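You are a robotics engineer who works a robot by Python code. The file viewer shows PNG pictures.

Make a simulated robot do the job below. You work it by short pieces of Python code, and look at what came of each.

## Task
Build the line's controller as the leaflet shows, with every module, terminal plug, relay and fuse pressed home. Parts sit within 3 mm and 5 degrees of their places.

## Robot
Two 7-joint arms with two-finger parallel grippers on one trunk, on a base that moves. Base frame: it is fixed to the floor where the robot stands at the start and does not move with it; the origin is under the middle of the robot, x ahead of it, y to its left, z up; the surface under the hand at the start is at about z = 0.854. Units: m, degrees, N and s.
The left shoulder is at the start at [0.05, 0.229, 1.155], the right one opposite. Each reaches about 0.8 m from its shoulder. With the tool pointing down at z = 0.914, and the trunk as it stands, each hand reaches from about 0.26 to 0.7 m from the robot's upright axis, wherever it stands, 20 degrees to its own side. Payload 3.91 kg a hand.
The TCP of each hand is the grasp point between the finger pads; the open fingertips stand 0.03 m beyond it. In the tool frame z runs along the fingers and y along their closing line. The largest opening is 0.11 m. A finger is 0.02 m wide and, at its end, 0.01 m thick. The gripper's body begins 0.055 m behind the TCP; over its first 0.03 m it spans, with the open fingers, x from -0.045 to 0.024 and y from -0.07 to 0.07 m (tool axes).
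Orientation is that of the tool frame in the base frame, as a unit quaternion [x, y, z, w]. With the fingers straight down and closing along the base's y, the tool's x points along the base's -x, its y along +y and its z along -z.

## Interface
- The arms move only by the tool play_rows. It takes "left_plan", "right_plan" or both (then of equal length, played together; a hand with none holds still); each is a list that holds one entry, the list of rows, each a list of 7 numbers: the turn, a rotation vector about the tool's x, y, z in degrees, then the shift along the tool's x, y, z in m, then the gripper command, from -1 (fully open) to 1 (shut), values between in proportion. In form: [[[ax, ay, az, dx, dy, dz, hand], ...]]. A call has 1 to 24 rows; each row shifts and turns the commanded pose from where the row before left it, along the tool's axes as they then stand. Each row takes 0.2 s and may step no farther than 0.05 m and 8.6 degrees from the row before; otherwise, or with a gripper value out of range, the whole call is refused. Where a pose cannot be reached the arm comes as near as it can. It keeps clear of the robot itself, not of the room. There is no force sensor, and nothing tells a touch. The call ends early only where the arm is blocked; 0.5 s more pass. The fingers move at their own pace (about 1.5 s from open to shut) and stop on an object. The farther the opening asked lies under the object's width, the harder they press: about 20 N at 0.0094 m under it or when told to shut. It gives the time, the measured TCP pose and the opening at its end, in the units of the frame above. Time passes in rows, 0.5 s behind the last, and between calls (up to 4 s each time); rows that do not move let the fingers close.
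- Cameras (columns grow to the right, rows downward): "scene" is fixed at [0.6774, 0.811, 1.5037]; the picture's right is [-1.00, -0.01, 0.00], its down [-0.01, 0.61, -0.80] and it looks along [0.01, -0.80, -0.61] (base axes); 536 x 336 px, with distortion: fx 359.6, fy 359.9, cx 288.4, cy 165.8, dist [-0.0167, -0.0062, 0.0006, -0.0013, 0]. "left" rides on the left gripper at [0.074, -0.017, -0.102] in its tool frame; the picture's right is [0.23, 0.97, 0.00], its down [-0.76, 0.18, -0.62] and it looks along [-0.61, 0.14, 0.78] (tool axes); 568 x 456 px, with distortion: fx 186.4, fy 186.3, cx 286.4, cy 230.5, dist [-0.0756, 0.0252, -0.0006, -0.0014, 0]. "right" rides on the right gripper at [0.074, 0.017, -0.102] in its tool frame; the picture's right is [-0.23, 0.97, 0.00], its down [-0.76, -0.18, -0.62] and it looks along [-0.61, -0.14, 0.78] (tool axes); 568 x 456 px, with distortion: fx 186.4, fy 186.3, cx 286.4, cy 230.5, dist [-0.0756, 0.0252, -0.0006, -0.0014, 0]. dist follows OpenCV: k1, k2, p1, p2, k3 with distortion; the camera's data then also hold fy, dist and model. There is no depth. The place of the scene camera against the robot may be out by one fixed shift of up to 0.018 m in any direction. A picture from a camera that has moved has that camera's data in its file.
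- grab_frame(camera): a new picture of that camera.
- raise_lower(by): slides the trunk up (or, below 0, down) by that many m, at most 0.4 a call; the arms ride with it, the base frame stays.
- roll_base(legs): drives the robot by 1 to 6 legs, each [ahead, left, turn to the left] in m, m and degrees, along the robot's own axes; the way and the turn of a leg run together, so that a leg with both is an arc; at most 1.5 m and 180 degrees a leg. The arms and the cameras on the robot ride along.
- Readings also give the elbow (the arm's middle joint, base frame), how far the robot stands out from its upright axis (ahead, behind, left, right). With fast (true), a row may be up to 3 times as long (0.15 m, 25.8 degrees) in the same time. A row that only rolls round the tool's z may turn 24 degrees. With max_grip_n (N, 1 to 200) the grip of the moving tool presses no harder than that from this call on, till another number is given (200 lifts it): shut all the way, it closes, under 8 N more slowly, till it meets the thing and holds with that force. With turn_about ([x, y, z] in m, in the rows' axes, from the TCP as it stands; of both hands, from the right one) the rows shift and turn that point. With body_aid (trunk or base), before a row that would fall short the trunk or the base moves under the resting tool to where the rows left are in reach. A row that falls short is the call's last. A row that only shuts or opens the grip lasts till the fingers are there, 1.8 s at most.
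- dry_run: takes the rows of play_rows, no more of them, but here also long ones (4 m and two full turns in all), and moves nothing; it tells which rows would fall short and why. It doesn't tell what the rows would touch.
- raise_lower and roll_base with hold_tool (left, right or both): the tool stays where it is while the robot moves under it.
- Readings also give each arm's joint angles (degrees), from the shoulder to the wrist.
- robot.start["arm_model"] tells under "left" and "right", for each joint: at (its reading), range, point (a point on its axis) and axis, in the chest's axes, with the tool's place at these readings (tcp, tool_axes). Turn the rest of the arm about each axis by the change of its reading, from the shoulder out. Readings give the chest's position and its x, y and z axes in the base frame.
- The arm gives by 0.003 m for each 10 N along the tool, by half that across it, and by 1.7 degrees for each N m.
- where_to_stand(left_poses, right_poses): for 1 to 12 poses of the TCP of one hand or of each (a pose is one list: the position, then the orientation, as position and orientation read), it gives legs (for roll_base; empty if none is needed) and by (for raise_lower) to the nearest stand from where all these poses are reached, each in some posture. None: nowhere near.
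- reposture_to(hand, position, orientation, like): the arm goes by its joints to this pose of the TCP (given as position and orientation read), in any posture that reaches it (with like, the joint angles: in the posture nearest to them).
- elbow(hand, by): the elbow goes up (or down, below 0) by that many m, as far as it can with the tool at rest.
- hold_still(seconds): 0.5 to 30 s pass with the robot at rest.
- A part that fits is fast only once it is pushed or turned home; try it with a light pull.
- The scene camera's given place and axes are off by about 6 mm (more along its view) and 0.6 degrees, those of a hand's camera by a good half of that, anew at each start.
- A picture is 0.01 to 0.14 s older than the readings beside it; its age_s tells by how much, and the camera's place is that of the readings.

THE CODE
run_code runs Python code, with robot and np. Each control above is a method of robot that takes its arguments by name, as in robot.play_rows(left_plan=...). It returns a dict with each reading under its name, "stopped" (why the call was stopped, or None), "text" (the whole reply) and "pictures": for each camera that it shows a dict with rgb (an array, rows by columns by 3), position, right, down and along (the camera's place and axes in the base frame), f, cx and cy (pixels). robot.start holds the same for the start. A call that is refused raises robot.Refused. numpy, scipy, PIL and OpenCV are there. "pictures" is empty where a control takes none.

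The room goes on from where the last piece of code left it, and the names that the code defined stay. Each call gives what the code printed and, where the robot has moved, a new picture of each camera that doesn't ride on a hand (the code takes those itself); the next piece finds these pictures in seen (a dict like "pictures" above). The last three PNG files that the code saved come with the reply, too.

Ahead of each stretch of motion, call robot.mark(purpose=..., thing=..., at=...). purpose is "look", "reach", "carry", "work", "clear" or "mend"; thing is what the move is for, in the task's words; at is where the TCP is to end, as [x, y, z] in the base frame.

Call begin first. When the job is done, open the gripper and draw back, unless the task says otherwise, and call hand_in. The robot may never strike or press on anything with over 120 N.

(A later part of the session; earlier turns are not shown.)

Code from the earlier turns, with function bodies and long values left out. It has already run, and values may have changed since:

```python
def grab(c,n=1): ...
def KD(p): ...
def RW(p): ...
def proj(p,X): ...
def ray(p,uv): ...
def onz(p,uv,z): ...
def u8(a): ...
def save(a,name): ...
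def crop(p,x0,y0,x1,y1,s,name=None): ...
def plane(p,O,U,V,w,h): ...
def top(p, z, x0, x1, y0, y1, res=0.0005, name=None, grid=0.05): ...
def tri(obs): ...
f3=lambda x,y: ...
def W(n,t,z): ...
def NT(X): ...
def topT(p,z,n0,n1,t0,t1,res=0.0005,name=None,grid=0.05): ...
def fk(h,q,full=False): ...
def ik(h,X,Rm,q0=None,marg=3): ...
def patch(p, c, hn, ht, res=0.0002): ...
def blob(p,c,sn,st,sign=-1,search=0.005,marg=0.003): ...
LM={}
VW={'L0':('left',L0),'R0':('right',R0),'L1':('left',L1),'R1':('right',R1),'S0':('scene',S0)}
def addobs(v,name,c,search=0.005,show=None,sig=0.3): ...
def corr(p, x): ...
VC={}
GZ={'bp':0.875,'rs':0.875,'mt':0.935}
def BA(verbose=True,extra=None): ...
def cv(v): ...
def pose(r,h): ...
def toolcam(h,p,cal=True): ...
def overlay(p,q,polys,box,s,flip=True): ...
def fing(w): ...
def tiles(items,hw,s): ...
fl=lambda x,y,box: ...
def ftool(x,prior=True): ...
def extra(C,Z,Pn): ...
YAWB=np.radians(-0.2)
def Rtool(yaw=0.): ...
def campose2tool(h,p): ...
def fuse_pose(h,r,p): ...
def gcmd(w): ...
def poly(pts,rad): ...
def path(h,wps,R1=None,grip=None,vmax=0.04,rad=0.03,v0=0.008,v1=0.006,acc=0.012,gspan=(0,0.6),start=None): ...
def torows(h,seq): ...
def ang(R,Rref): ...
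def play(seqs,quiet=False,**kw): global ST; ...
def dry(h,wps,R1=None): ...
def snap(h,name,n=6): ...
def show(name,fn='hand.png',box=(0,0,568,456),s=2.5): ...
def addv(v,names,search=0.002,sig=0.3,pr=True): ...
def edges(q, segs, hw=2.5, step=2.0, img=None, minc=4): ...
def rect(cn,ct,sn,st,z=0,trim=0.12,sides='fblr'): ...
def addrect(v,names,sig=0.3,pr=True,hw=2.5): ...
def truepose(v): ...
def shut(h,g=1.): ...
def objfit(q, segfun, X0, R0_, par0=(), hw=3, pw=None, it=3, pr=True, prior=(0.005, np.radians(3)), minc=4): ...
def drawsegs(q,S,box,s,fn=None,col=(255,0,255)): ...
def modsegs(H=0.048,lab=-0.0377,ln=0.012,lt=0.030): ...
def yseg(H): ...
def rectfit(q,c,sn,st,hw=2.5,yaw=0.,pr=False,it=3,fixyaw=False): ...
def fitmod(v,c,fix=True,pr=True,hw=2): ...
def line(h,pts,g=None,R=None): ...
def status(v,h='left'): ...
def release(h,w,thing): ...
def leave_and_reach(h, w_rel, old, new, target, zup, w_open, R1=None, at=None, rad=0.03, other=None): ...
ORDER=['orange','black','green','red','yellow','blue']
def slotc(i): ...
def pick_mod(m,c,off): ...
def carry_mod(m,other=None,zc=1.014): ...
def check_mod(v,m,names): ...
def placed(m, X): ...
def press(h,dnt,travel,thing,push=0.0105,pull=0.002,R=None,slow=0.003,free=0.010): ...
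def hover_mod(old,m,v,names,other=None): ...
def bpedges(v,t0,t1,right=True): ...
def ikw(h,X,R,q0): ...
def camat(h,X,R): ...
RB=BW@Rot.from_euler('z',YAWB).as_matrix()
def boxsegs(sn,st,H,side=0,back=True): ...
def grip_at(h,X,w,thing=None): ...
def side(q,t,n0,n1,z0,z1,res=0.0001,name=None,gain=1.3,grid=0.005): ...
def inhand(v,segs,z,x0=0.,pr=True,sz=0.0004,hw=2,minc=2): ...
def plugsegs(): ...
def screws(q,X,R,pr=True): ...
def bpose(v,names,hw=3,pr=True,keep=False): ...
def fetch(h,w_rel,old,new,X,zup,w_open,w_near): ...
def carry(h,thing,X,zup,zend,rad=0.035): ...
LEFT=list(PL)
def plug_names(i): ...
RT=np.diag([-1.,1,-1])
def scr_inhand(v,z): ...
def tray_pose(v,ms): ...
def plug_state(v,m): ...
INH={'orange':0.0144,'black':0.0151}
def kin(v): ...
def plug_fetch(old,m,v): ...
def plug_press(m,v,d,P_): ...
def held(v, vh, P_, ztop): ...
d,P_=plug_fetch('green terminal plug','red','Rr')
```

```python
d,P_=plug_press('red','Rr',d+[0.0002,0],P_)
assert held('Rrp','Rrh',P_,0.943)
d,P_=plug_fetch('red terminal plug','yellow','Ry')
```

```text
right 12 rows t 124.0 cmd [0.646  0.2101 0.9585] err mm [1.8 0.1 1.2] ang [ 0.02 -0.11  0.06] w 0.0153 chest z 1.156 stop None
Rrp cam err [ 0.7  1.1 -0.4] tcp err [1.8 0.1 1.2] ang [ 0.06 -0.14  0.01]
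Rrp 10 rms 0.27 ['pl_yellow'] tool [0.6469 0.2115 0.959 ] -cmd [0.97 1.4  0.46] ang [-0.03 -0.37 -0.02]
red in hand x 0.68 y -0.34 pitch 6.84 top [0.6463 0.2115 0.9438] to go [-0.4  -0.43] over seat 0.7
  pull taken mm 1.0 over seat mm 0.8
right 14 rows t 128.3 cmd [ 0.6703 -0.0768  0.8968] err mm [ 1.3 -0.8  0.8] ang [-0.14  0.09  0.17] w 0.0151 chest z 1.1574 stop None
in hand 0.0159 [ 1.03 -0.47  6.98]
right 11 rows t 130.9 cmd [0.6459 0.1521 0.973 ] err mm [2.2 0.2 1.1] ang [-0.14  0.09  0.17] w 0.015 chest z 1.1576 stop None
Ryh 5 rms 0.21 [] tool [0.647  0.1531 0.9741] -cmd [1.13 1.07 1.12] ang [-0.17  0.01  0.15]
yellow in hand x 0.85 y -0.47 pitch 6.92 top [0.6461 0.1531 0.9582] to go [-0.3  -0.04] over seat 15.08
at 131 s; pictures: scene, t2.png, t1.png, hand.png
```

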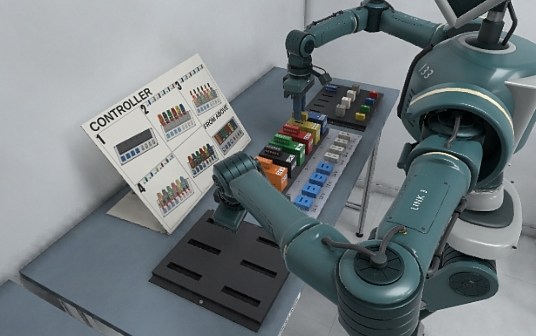

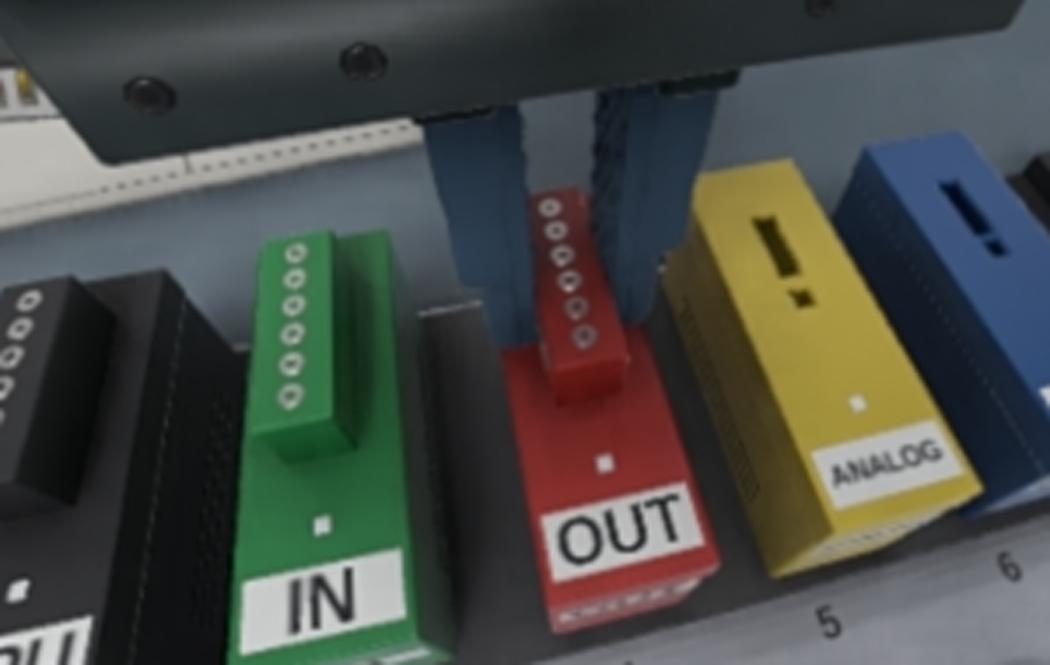

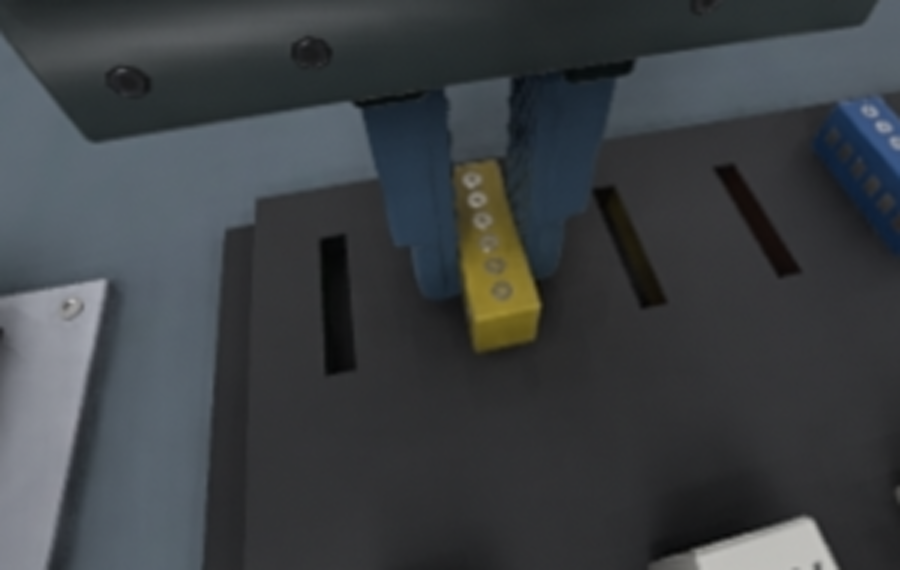

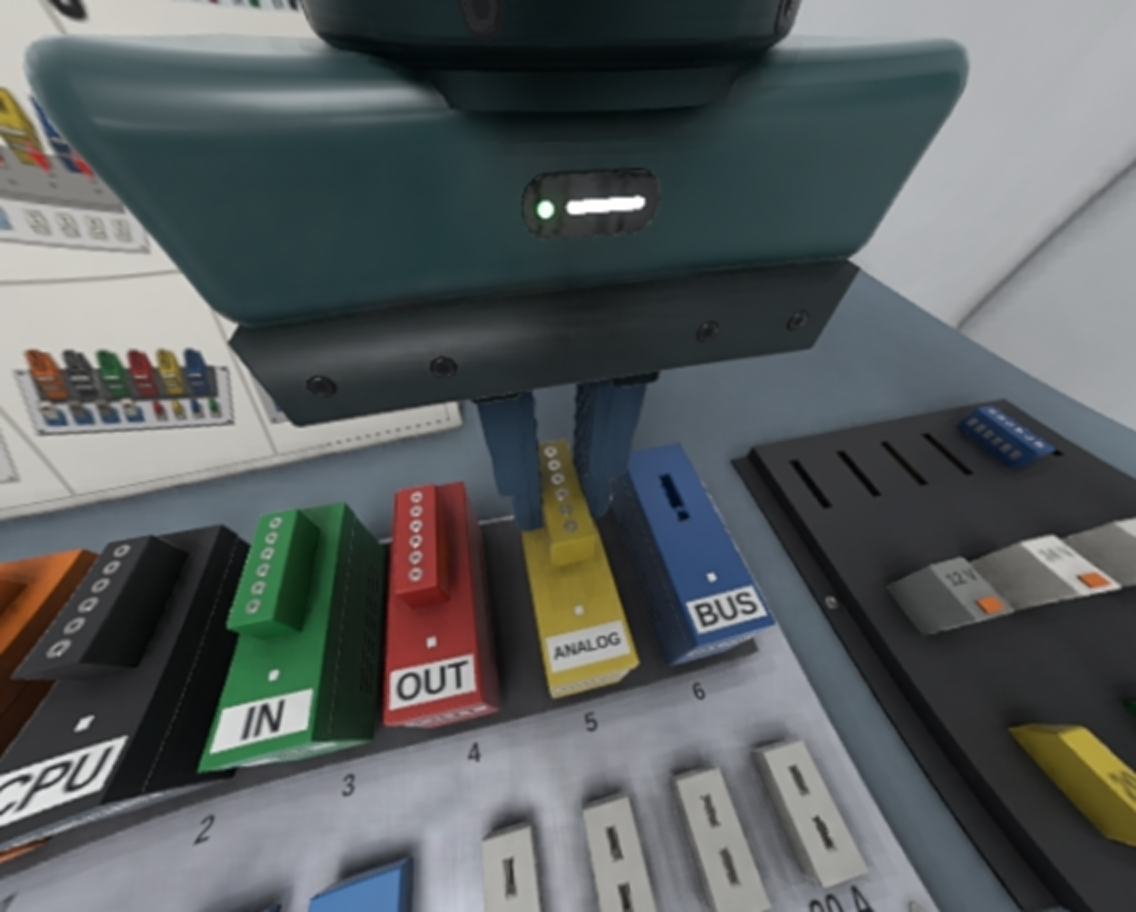

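```python
INH['yellow']=0.0154; d,P_=plug_state('Ryh','yellow')
press('right',d+[0.0003,0],P_[2]-0.9430,'yellow terminal plug',push=0.009,pull=0.0022)
snap('right','Ryp',8); status('Ryp','right'); show('Ryp','t2.png',box=(150,100,520,290),s=3.5); d,P_=plug_state('Ryp','yellow'); print(held('Ryp','Ryh',P_,0.943))
def plug_vs_mod(v,m):
    i=ORDER.index(m)+1; q=cv(v); c=slotc(i); x=rectfit(q,LM['pb_'+m]['c'],0.0121,0.0303,hw=2,fixyaw=True,yaw=YAWB)
    s=screws(q,W(c[0]+0.0122,c[1],0.943),RB,False); cam=NT(q['position'])
    print(v,m,'screws-label n,t mm',np.round((np.array([c[0]+0.0122+s[0],c[1]+s[1]])-x[:2]-[0.05,0])*1e3,2),'slopes',np.round((np.array([c[0]+0.012,c[1]])-cam[:2])/(cam[2]-0.943),2))
for v,m in(('Rkp','orange'),('Rgp','black'),('Rrp','green'),('Ryp','red'),('Rgp','orange'),('Rrp','black'),('Ryp','green'),('Rgh','black'),('Rrh','green'),('Ryh','red')): plug_vs_mod(v,m)
snap('left','LP6',10); show('LP6','t1.png',box=(0,130,150,240),s=9)
```

```text
Ryh 5 rms 0.21 [] tool [0.647  0.1531 0.9741] -cmd [1.13 1.07 1.12] ang [-0.17  0.01  0.15]
yellow in hand x 1.19 y -0.39 pitch 6.88 top [0.6458 0.1531 0.9587] to go [ 0.04 -0.04] over seat 15.62
right 12 rows t 133.4 cmd [0.6462 0.152  0.9595] err mm [ 1.7  1.1 -1.5] ang [-0.   -0.    0.06] w 0.015 chest z 1.1572 stop None
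Ryp cam err [ 0.2  3.3 -0.9] tcp err [ 1.7  1.1 -1.5] ang [ 0.1   0.07 -0.01]
Ryp 6 rms 0.25 [] tool [0.6471 0.1534 0.9589] -cmd [ 0.88  1.4  -0.59] ang [ 0.05  0.05 -0.02]
yellow in hand x 1.15 y -0.4 pitch 6.88 top [0.6459 0.1534 0.9435] to go [-0.06 -0.5 ] over seat 0.39
  pull taken mm 1.71 over seat mm 0.49
True
Rkp orange screws-label n,t mm [-0.03  0.13] slopes [0.65 0.35]
Rgp black screws-label n,t mm [0.35 0.2 ] slopes [0.64 0.35]
Rrp green screws-label n,t mm [0.38 0.31] slopes [0.65 0.34]
Ryp red screws-label n,t mm [0.79 0.25] slopes [0.63 0.35]
Rgp orange screws-label n,t mm [0.12 0.78] slopes [0.65 0.84]
Rrp black screws-label n,t mm [0.58 0.87] slopes [0.65 0.83]
Ryp green screws-label n,t mm [0.47 0.77] slopes [0.64 0.83]
Rgh black screws-label n,t mm [0.26 0.16] slopes [0.57 0.31]
Rrh green screws-label n,t mm [0.2  0.24] slopes [0.57 0.31]
Ryh red screws-label n,t mm [0.44 0.2 ] slopes [0.57 0.31]
at 133 s; pictures: scene, t2.png, t1.png
```

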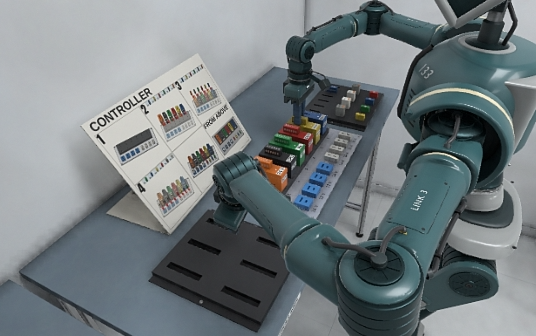

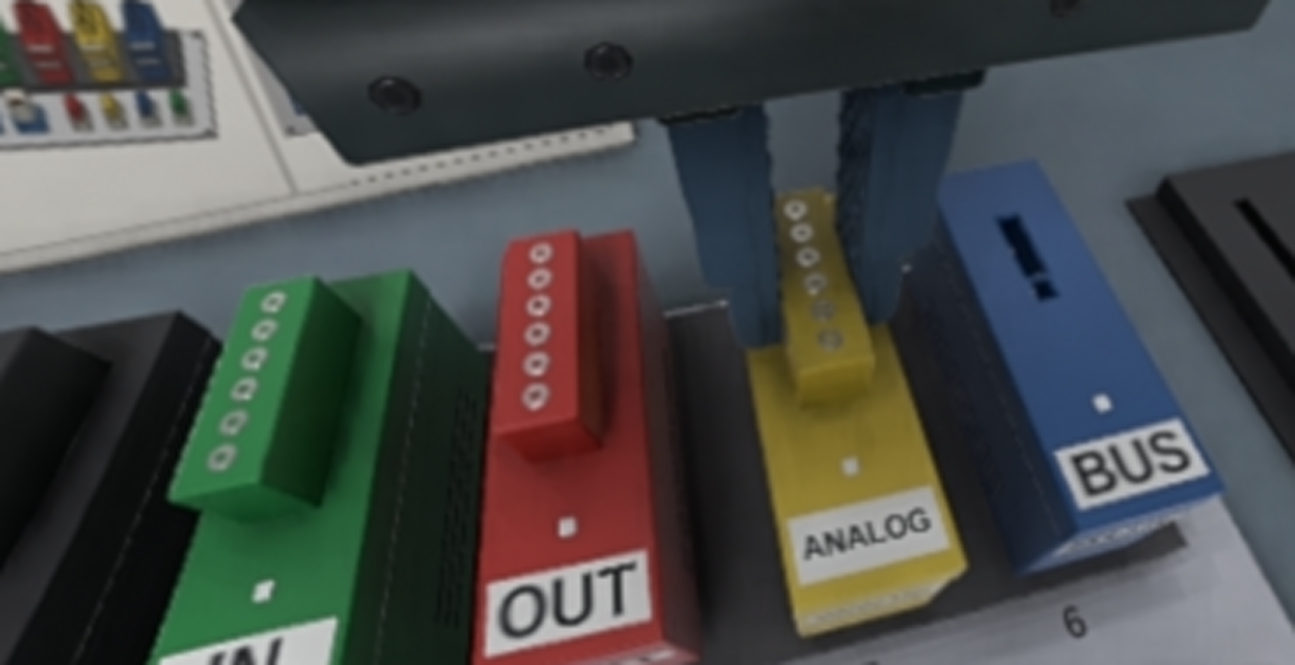

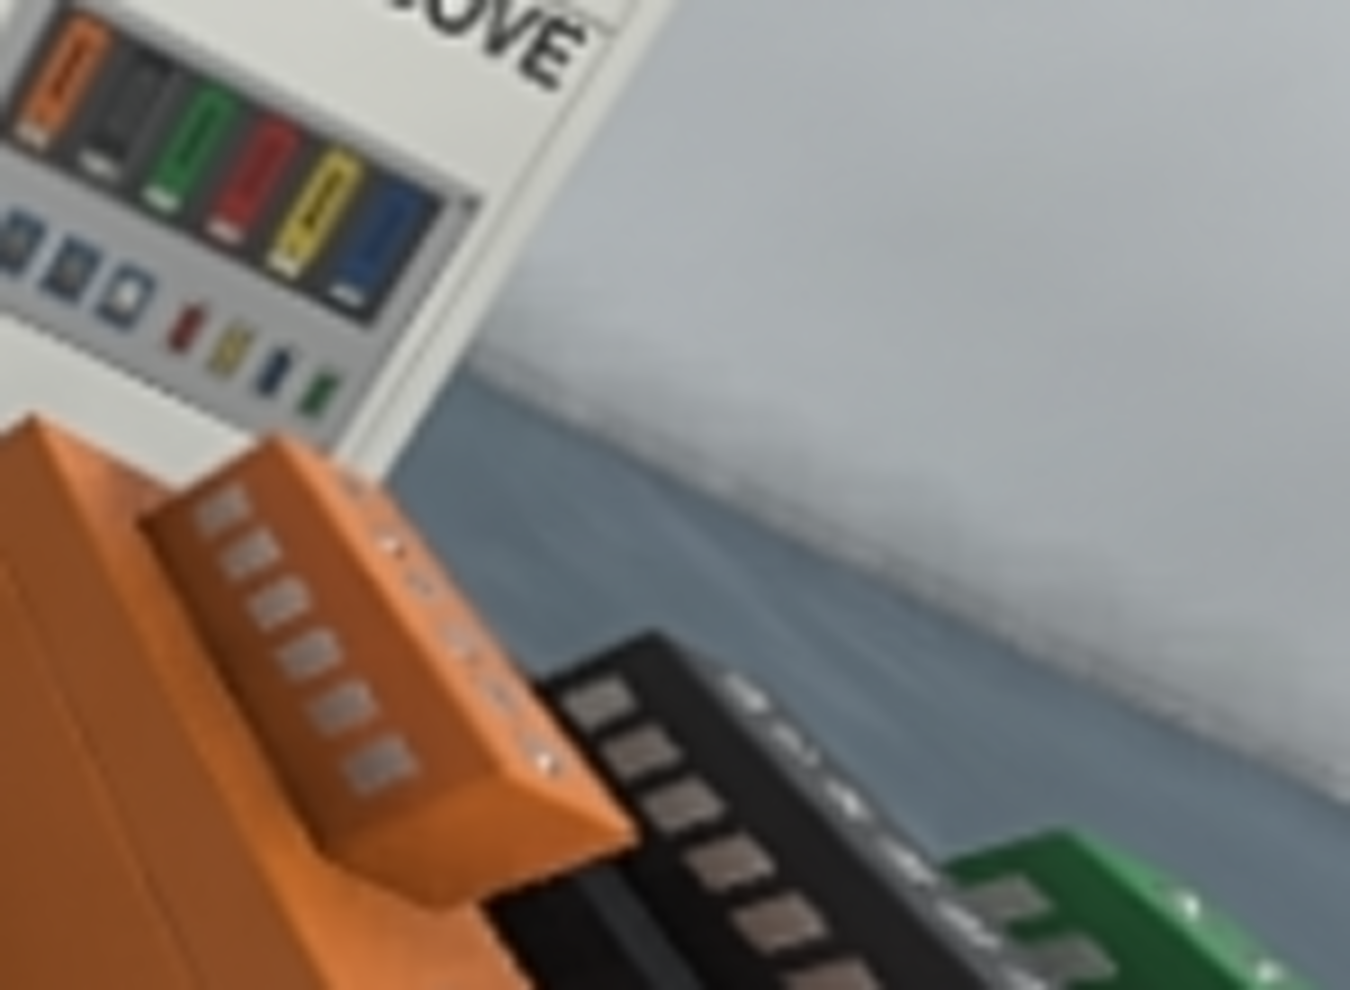

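```python
d,P_=plug_fetch('yellow terminal plug','blue','Rb')
q=cv('Rbh'); x=rectfit(q,LM['pb_blue']['c'],0.0121,0.0303,hw=2,fixyaw=True,yaw=YAWB); print('blue label off',np.round((x[:2]-LM['pb_blue']['c'][:2])*1e3,2))
q=cv('Rrh'); x=rectfit(q,LM['pb_red']['c'],0.0121,0.0303,hw=2,fixyaw=True,yaw=YAWB); print('red label off',np.round((x[:2]-LM['pb_red']['c'][:2])*1e3,2))
q=cv('Ryh'); x=rectfit(q,LM['pb_yellow']['c'],0.0121,0.0303,hw=2,fixyaw=True,yaw=YAWB); print('yellow label off',np.round((x[:2]-LM['pb_yellow']['c'][:2])*1e3,2))
```

```text
right 15 rows t 137.9 cmd [ 0.6697 -0.2037  0.8968] err mm [ 2.7  0.8 -0.7] ang [-0.   -0.    0.17] w 0.0151 chest z 1.1534 stop None
in hand 0.0156 [ 0.25 -0.49  6.87]
right 13 rows t 140.9 cmd [0.645  0.0942 0.973 ] err mm [1.7 0.4 1.3] ang [0.11 0.02 0.17] w 0.0151 chest z 1.1568 stop None
Rbh 2 rms 0.05 [] tool [0.6464 0.0945 0.9736] -cmd [1.47 0.32 0.62] ang [0.08 0.02 0.17]
blue in hand x 0.15 y -0.5 pitch 6.89 top [0.6463 0.0945 0.958 ] to go [-0.56  0.52] over seat 14.92
blue label off [ 0.05 -0.  ]
red label off [-0.    0.15]
Traceback (most recent call last):
  File "code61", line 5, in <module>
    q=cv('Ryh'); x=rectfit(q,LM['pb_yellow']['c'],0.0121,0.0303,hw=2,fixyaw=True,yaw=YAWB); print('yellow label off',np.round((x[:2]-LM['pb_yellow']['c'][:2])*1e3,2))
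                                                                                                                               ~^^^^
TypeError: 'NoneType' object is not subscriptable
at 141 s; pictures: scene, t1.png, hand.png
```

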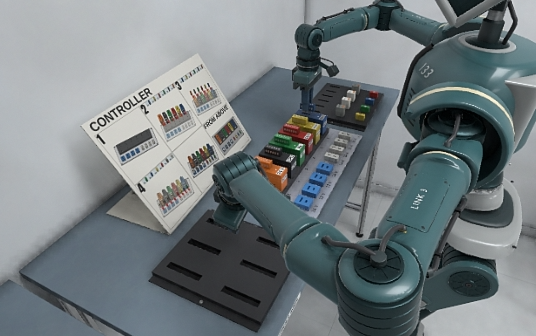

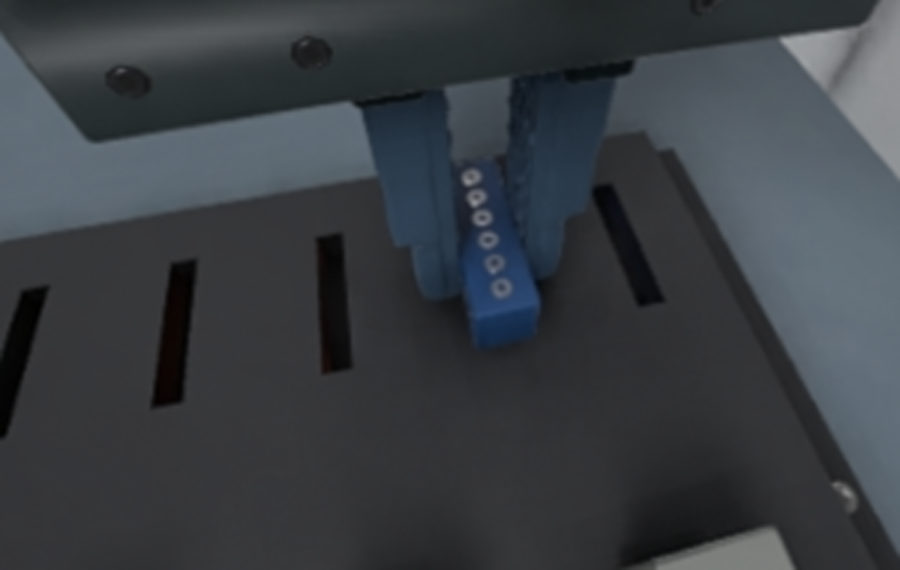

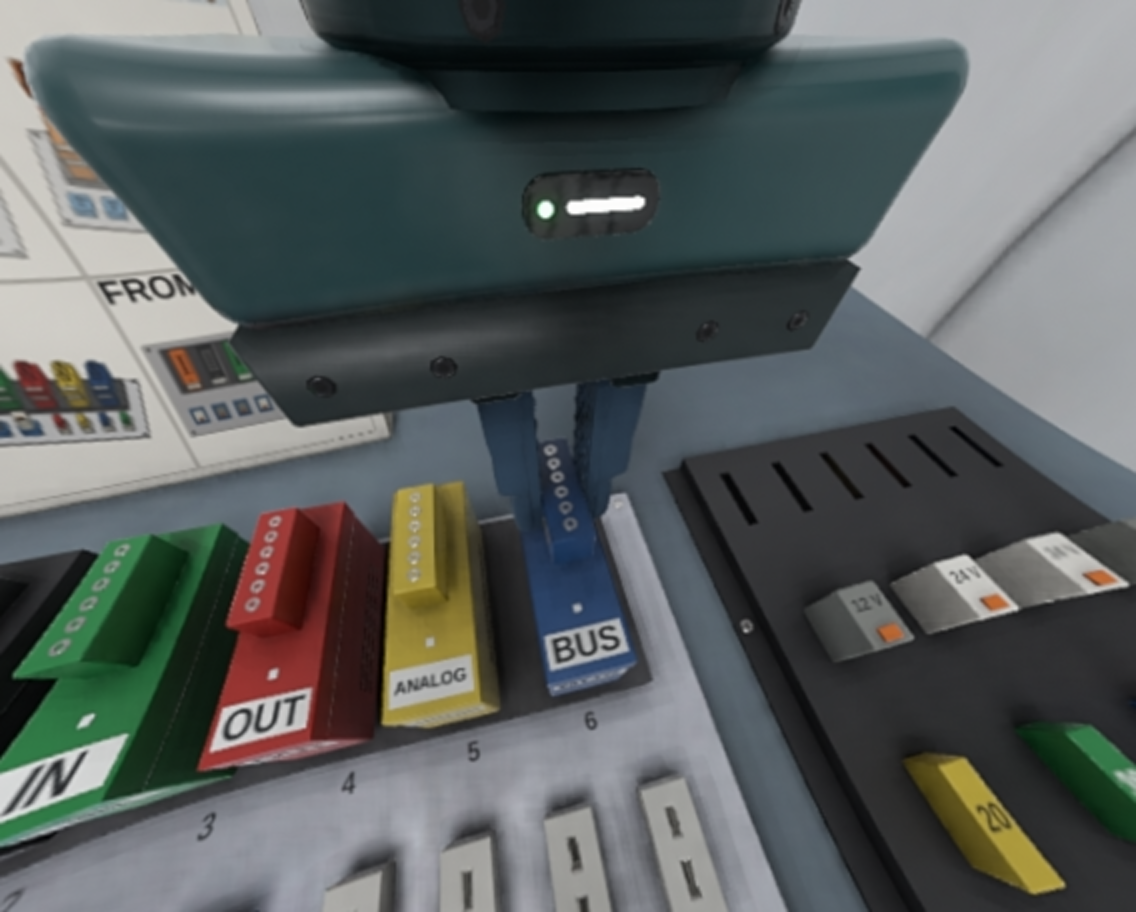

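```python
INH['blue']=0.0152
press('right',[-0.0001,0.0006],0.0153,'blue terminal plug',push=0.009,pull=0.0022)
snap('right','Rbp',8); status('Rbp','right'); show('Rbp','t2.png',box=(150,100,520,290),s=3.5); d,P_=plug_state('Rbp','blue'); print(held('Rbp','Rbh',P_,0.943))
for v,m in(('Rbp','red'),('Rbh','red'),('Ryh','green'),('Rrh','black'),('Rgh','orange'),('Rbp','blue'),('Rrp','red'),('Rgp','green'),('Rkp','black')):
    try: plug_vs_mod(v,m)
    except Exception as e: print(v,m,'no fit')
a=topT(cv('Ryh'),0.869,0.48,0.56,0.04,0.22,0.00015,None,0.01); b=topT(cv('Rgh'),0.869,0.48,0.56,0.04,0.22,0.00015,None,0.01); c_=topT(cv('L24'),0.869,0.48,0.56,0.04,0.22,0.00015,None,0.01); save(np.vstack([a,b,c_]),'t1.png')
```

```text
right 12 rows t 143.6 cmd [0.6449 0.0948 0.9599] err mm [ 2.8 -0.6 -2. ] ang [-0.   -0.    0.06] w 0.015 chest z 1.1564 stop None
Rbp cam err [ 0.7  1.2 -2.1] tcp err [ 2.8 -0.6 -2. ] ang [0.17 0.14 0.07]
Rbp 2 rms 0.05 [] tool [0.6469 0.0955 0.9586] -cmd [ 2.    0.72 -1.28] ang [0.16 0.11 0.08]
blue in hand x 0.41 y -0.44 pitch 6.86 top [0.6464 0.0956 0.9434] to go [-0.67 -0.53] over seat 0.32
  pull taken mm 1.9 over seat mm 0.42
True
Rbp red screws-label n,t mm [0.99 0.88] slopes [0.64 0.83]
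Rbh red screws-label n,t mm [0.45 0.73] slopes [0.57 0.75]
Ryh green screws-label n,t mm [0.14 0.69] slopes [0.57 0.74]
Rrh black screws-label n,t mm [0.48 0.68] slopes [0.57 0.74]
Rgh orange screws-label n,t mm [-0.04  0.67] slopes [0.57 0.74]
Rbp blue screws-label n,t mm [ 0.9  -0.17] slopes [ 0.63 -0.14]
Rrp red screws-label n,t mm [ 0.68 -0.25] slopes [ 0.64 -0.14]
Rgp green screws-label n,t mm [ 0.16 -0.33] slopes [ 0.64 -0.14]
Rkp black screws-label n,t mm [ 0.32 -0.4 ] slopes [ 0.65 -0.13]
at 144 s; pictures: scene, t2.png, t1.png
```

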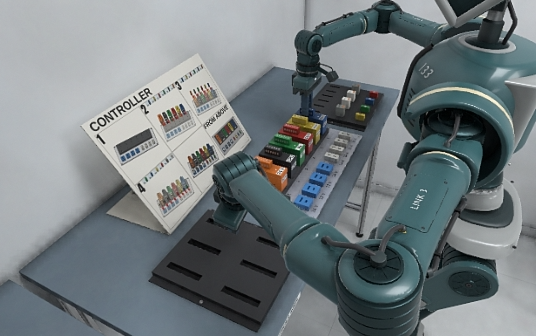

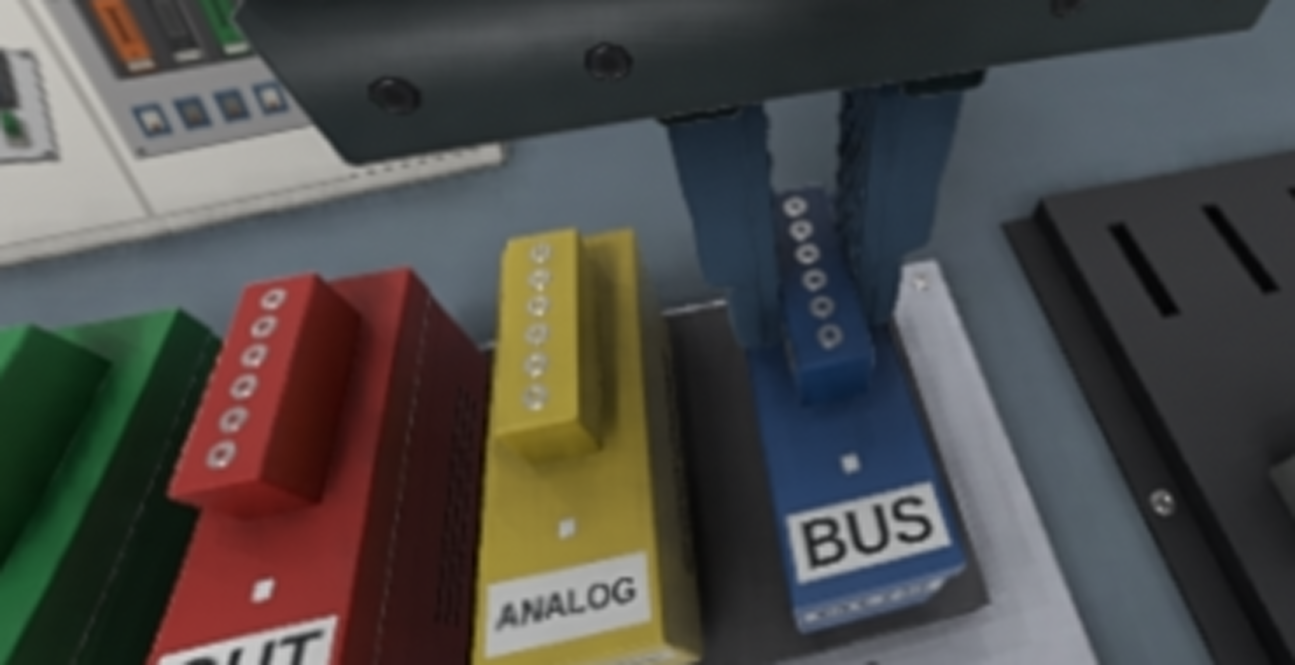

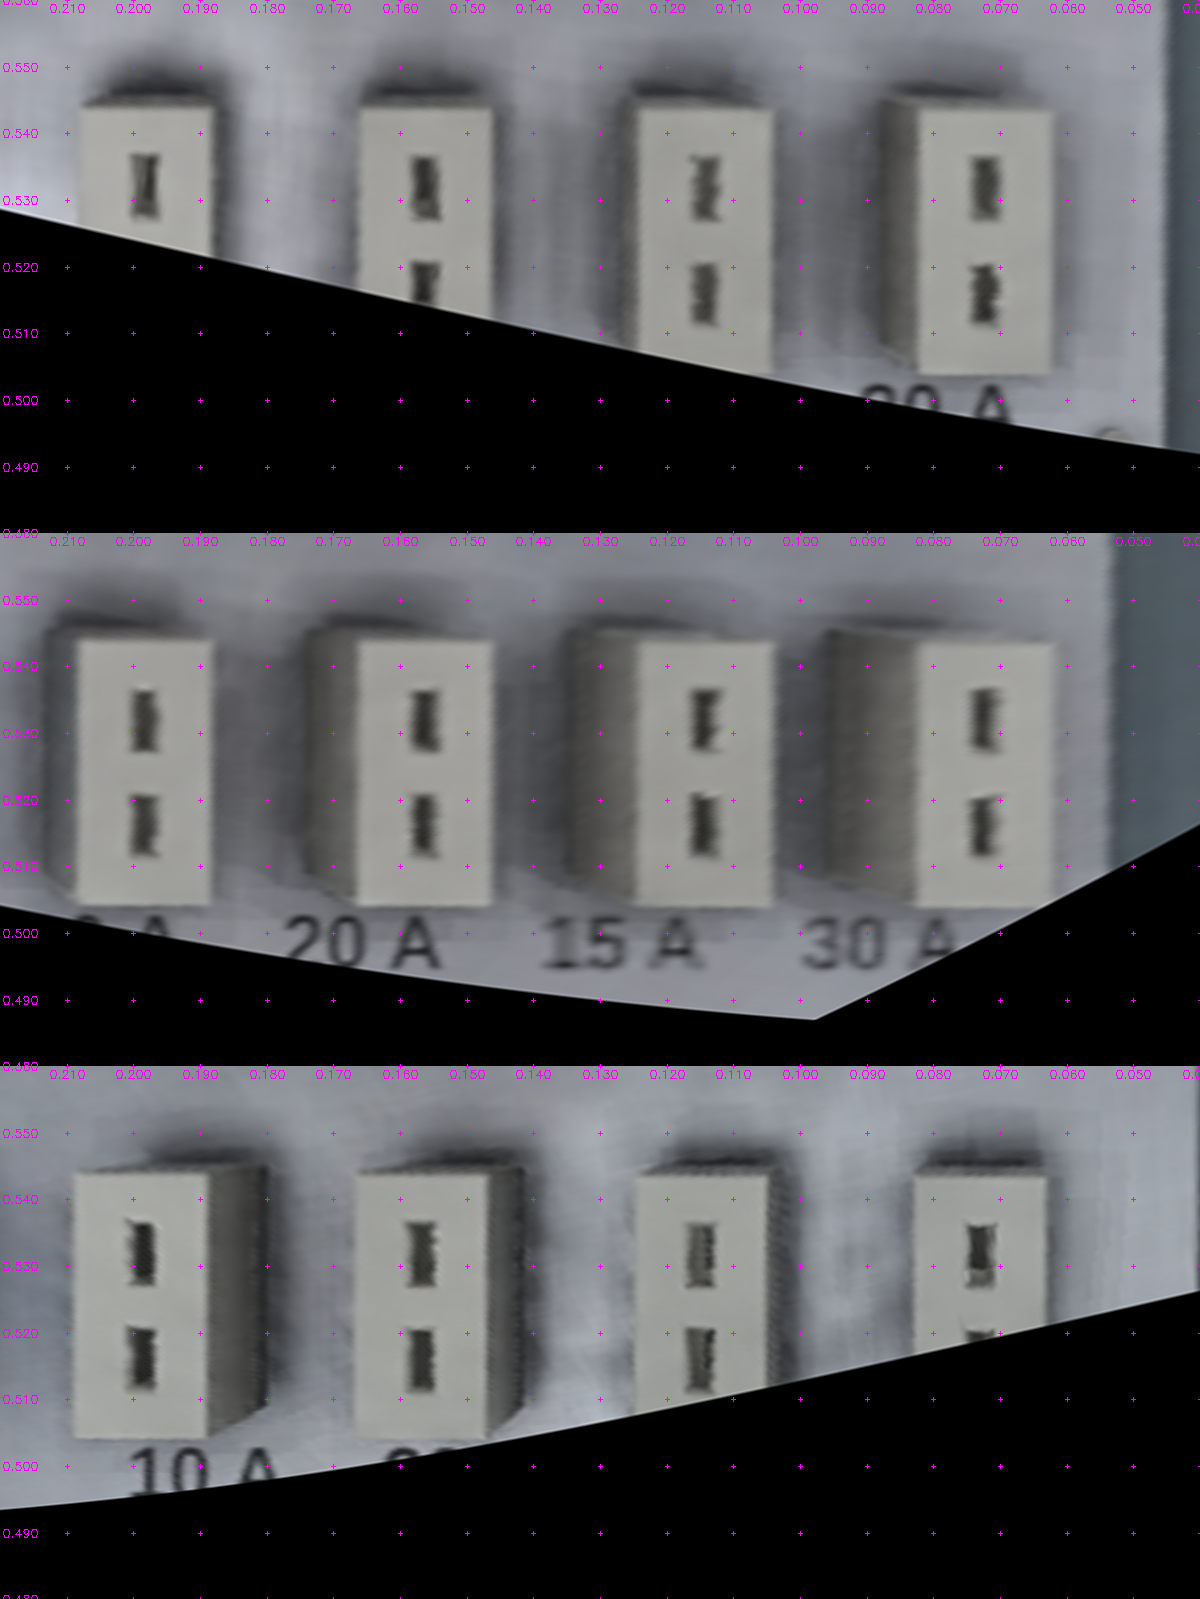

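```python
a=crop(VW['Rbp'][1],455,240,495,265,30)[::-1,::-1]; b=crop(VW['Ryh'][1],448,238,488,263,30)[::-1,::-1]
b=crop(VW['Ryh'][1],512,238,552,263,30)[::-1,::-1]
save(np.vstack([a,b])*1.25,'t1.png')
GZ['sk']=0.869
for i in range(4):
    LM[f'rs{i+1}']=dict(c=np.array([0.5245-0.00017*i,0.4058-0.05*i,0.869]),s=(0.040,0.032),sg=1,g='sk')
    LM[f'fh{i+1}']=dict(c=np.array([0.5241-0.00015*i,0.1983-0.042*i,0.869]),s=(0.040,0.020),sg=1,g='sk')
    LM[f'fa{i+1}']=dict(c=LM[f'fh{i+1}']['c']+[0.008,0,0],s=(0.0092,0.004),sg=-1,g='sk'); LM[f'fb{i+1}']=dict(c=LM[f'fh{i+1}']['c']-[0.008,0,0],s=(0.0092,0.004),sg=-1,g='sk')
bpose('Rgh',plug_names(3),keep=True); bpose('Rkh',plug_names(2),keep=True); bpose('Rrh',plug_names(4),keep=True); bpose('L17',['ms_red','ml_red','mb_red','ra1','rb1','ra2','rb2'],keep=True)
for v,ks in(('R5',['rs3','rs4','fh1']),('Rkh',['rs4','fh1','fh2','fa1','fb1','fa2','fb2']),('Rgh',['fh1','fh2','fh3','fh4','fa1','fb1','fa2','fb2','fa3','fb3','fa4','fb4']),('Rrh',['fh3','fh4','fa1','fa2','fb2','fa3','fb3','fa4','fb4']),('L24',['fh1','fh2','fa1','fb1','fa2','fb2','fa3','fa4']),('L12',['rs1']),('L15',['rs1','rs2']),('L18',['rs3']),('L21',['rs4','fa1','fb1','fa2']),('L17',['rs1','rs2']),('L1',['rs1','rs2','rs3','rs4','fh1','fh2','fh3']),('R1',['rs4','fh1','fh2','fh3','fh4'])):
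    addrect(v,ks,hw=1.5,pr=False)
BA(extra=extra)
for k in LM:
    if k[:2] in('rs','ra','rb','fh','fa','fb'): print(k,np.round(LM[k]['c'],4),end='; ')
```

```text
Rgh 12 rms 0.26 [] tool [0.6477 0.2691 0.9738] -cmd [1.45 1.05 0.84] ang [-0.11 -0.14  0.15]
Rkh 14 rms 0.22 [] tool [0.6433 0.3271 0.9738] -cmd [1.04 0.96 0.82] ang [ 0.14 -0.14 -0.01]
Rrh 10 rms 0.26 [] tool [0.6468 0.2112 0.9745] -cmd [0.91 1.06 1.46] ang [-0.17 -0.19  0.02]
L17 7 rms 0.19 [] tool [0.5316 0.5549 0.9717] -cmd [-0.31 -0.79 -0.31] ang [-0.28 -0.27 -0.18]
L0 15 rms 0.14 bad [] dpose [-0.04  0.06  0.03] [0.18 0.06 0.01]
L1 41 rms 0.12 bad [] dpose [ 0.08 -0.01 -0.07] [-0.55 -0.45 -0.08]
L11 8 rms 0.1 bad [] dpose [ 0.09 -0.04  0.09] [ 0.23 -0.71 -0.71]
L12 14 rms 0.14 bad [] dpose [ 0.02 -0.04  0.04] [-0.14  0.13 -0.15]
L15 18 rms 0.18 bad [] dpose [ 0.06 -0.01 -0.03] [-0.53 -0.99 -0.69]
L17 9 rms 0.13 bad [] dpose [-0.05  0.06  0.12] [0.49 0.3  0.68]
L18 20 rms 0.18 bad [] dpose [ 0.02 -0.01 -0.04] [ 0.4  -0.29 -0.22]
L2 9 rms 0.08 bad [] dpose [ 0.02 -0.04 -0.03] [-0.56  0.1  -0.22]
L21 19 rms 0.15 bad [] dpose [-0.02  0.01 -0.  ] [ 0.25 -0.12 -0.6 ]
L24 20 rms 0.21 bad [('pl_yellow', [-0.6, -0.6])] dpose [-0.08 -0.06 -0.06] [-0.01 -0.45  0.84]
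L3 5 rms 0.05 bad [] dpose [-0.01 -0.01 -0.01] [-0.02  0.12  0.25]
L4 11 rms 0.13 bad [] dpose [0.04 0.09 0.03] [ 1.11 -0.52  0.29]
L5 11 rms 0.24 bad [('slot5', [0.9, 0.0])] dpose [-0.06 -0.06  0.01] [-0.12  0.59  0.27]
R0 25 rms 0.14 bad [] dpose [ 0.07 -0.09 -0.03] [-0.1  -0.33 -0.03]
R1 33 rms 0.12 bad [] dpose [ 0.1   0.11 -0.04] [ 0.43  0.02 -0.26]
R2 9 rms 0.04 bad [] dpose [-0.04  0.03  0.03] [ 0.23  0.38 -0.02]
R3 8 rms 0.03 bad [] dpose [-0.04  0.03  0.02] [ 0.26  0.33 -0.02]
R5 22 rms 0.18 bad [] dpose [-0.02  0.04 -0.01] [ 0.14  0.95 -0.19]
Rgh 24 rms 0.14 bad [] dpose [-0.04 -0.07  0.02] [-0.24 -0.56  0.5 ]
Rkh 21 rms 0.14 bad [] dpose [-0.13 -0.05 -0.06] [-0.2   0.83  0.45]
Rrh 19 rms 0.11 bad [] dpose [-0.09 -0.02  0.01] [-0.15  0.71 -0.04]
S0 31 rms 0.11 bad [] dpose [-0.02 -0.01  0.01] [0.01 0.02 0.03]
left [-0.44 -0.24  0.17] [ 2.2 -2.7  5. ] sd [0.08 0.04 0.04] [0.2 0.5 0.9]
right [-0.35  0.02 -0.16] [-1.6 -1.6 -3.3] sd [0.08 0.05 0.05] [0.2 0.5 0.9]
scene [-0.7  -0.3   0.23] [ 7.6 11.6 16.5] sd [0.14 0.14 0.16] [1.9 2.  1.7]
{'bp': np.float64(0.8689), 'fu': np.float64(0.8824), 'mt': np.float64(0.9165), 'pg': np.float64(0.8815), 'pt': np.float64(0.9237), 'rl': np.float64(0.8967), 'rs': np.float64(0.8688), 'sk': np.float64(0.8692)} [0.0009 0.0017 0.0009 0.001  0.0009 0.0013 0.0009 0.0009]
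ra1 [0.5313 0.4052 0.8688]; rb1 [0.5174 0.4054 0.8688]; ra2 [0.5312 0.3554 0.8688]; rb2 [0.5171 0.3554 0.8688]; ra3 [0.531  0.3055 0.8688]; rb3 [0.5171 0.3055 0.8688]; ra4 [0.531  0.2555 0.8688]; rb4 [0.5169 0.2555 0.8688]; rs1 [0.5245 0.4054 0.8692]; fh1 [0.524  0.1986 0.8692]; fa1 [0.5319 0.1985 0.8692]; fb1 [0.5163 0.1985 0.8692]; rs2 [0.5242 0.3555 0.8692]; fh2 [0.5239 0.1567 0.8692]; fa2 [0.5319 0.1567 0.8692]; fb2 [0.5159 0.1567 0.8692]; rs3 [0.524  0.3056 0.8692]; fh3 [0.5237 0.1146 0.8692]; fa3 [0.5318 0.1148 0.8692]; fb3 [0.5159 0.1149 0.8692]; rs4 [0.524  0.2556 0.8692]; fh4 [0.5235 0.0727 0.8692]; fa4 [0.5316 0.0729 0.8692]; fb4 [0.5157 0.0731 0.8692];
at 144 s; pictures: t1.png
```

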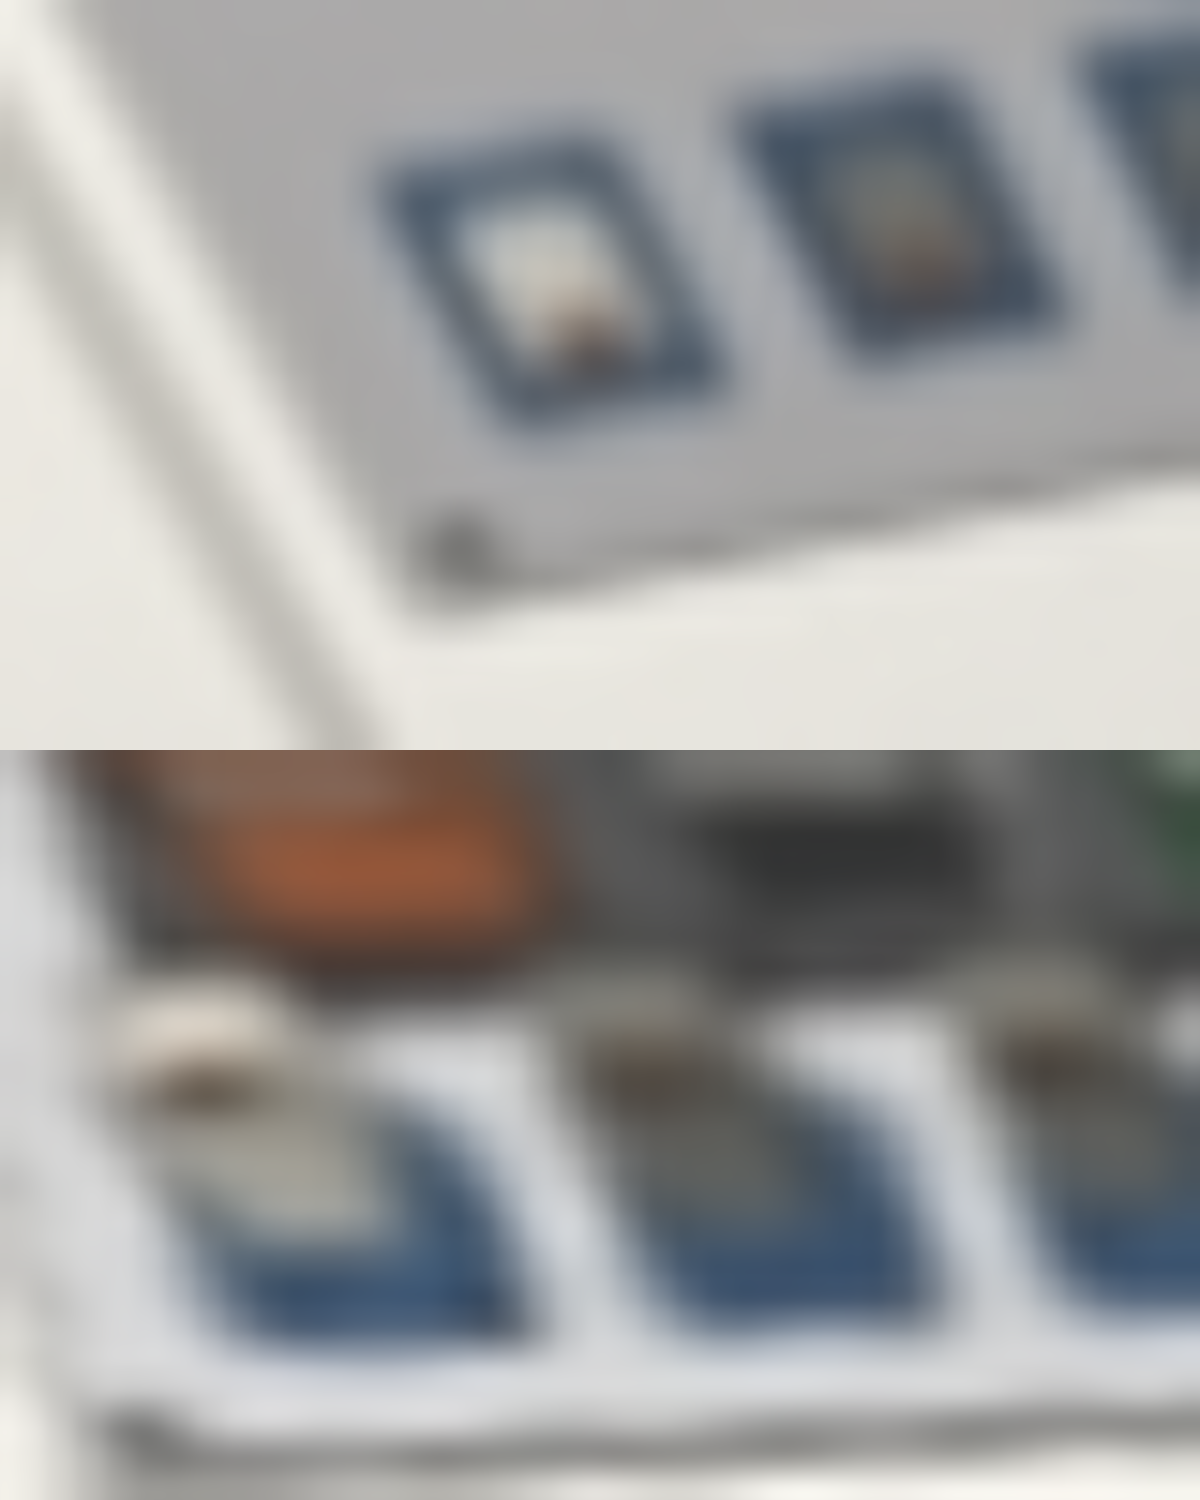

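```python
def relsegs(H=0.0328):
    a,b=0.014,0.011
    return [([-a,-b*.8,0],[-a,b*.8,0]),([a,-b*.8,0],[a,b*.5,0]),([-a*.9,-b,0],[a*.9,-b,0]),([-a*.9,b,0],[-0.002,b,0]),([-a,-b*.8,-H],[-a,b*.8,-H])]
def box_inhand(v,segs,z,x0=0.,pr=True):
    h,p=VW[v]; q=toolcam(h,p)
    X,R,_,S=objfit(q,lambda:segs,np.array([x0,0,z]),RT,prior=([0.002,0.0002,0.0004],np.radians([0.1,0.3,0.15])),hw=3,pr=pr,minc=3)
    return X,R,S,q
def rel_fetch(old,w_rel,zup,k,name,i,v):
    c=LM[k]['c']
    r=fetch('right',w_rel,old,name,[c[0]-0.0008,c[1]-0.0002,0.9026],zup,0.038,0.036)
    snap('right',v+'g'); z=kin(v+'g')[2]-GZ['rl']; X,R,S,q=box_inhand(v+'g',relsegs(),z); INH[v]=X; drawsegs(q,S,(240,160,330,250),8,'t1.png')
    print('in hand',round(z,4),np.round(X*1e3,2))
    assert 0.019<r['right_grip_width']<0.024 and abs(X[0])<0.003
    s=LM[f'rs{i}']['c']
    carry('right',name,[s[0]+X[0]-0.0011,s[1]-0.001,0.925],0.972,0.91)
    snap('right',v+'h',8); show(v+'h',s=2.2)
    return rel_state(v+'h',v,i)
def rel_state(v,key,i):
    names=[f'{a}{j}' for j in range(i+1,min(i+3,5)) for a in('rs','ra','rb')]+[f'{a}{j}' for j in range(1,i) for a in('fh','fa','fb')]
    Xt,Rt=bpose(v,names,hw=2); X,R,S,q=box_inhand(v,relsegs(),INH[key][2],INH[key][0])
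    x=(X[0]+INH[key][0])/2; P_=NT(Xt+Rt@[x,0,X[2]]); pins=NT(Xt+Rt@[x,0,X[2]+0.04]); d=(LM[f'rs{i}']['c']-pins)[:2]
    print(' in hand',np.round(X*1e3,2),'top',np.round(P_,4),'to go',np.round(d*1e3,2)); return d,P_
d,P_=rel_fetch('blue terminal plug',0.028,0.992,'rl1','24 V relay',1,'Ra1')
snap('left','LP7',8); show('LP7','t2.png',box=(20,0,220,150),s=6)
```

```text
right 12 rows t 147.6 cmd [ 0.5791 -0.1049  0.9026] err mm [ 2.2 -0.5  1.3] ang [ 0.14 -0.09  0.06] w 0.0217 chest z 1.155 stop None
 fit d [ 2.97 -0.73 -3.01] deg [ 0.01  3.12 -0.02] par [] sd [0.31 0.11 0.4 ] [0.1  0.38 0.15] [] n [16 11 17  8 13] med [-0.5, 0.0, 0.2, -0.5, 0.0]
in hand 0.0064 [-2.97 -0.73  9.45]
right 18 rows t 151.6 cmd [0.5204 0.4044 0.925 ] err mm [2.  0.8 0.2] ang [ 0.14 -0.09  0.06] w 0.0216 chest z 1.1536 stop None
Ra1h 6 rms 0.09 [] tool [0.5222 0.4063 0.9255] -cmd [1.77 1.91 0.49] ang [ 0.16 -0.05  0.04]
 fit d [-0.46 -0.72  0.08] deg [0.   1.86 0.02] par [] sd [0.19 0.09 0.28] [0.1  0.24 0.14] [] n [12 11 17  8 13] med [-0.1, -0.1, 0.2, -0.6, 0.1]
 in hand [-2.51 -0.72  9.38] top [0.5249 0.4063 0.9161] to go [-0.48 -1.05]
at 152 s; pictures: scene, t1.png, hand.png, t2.png
```

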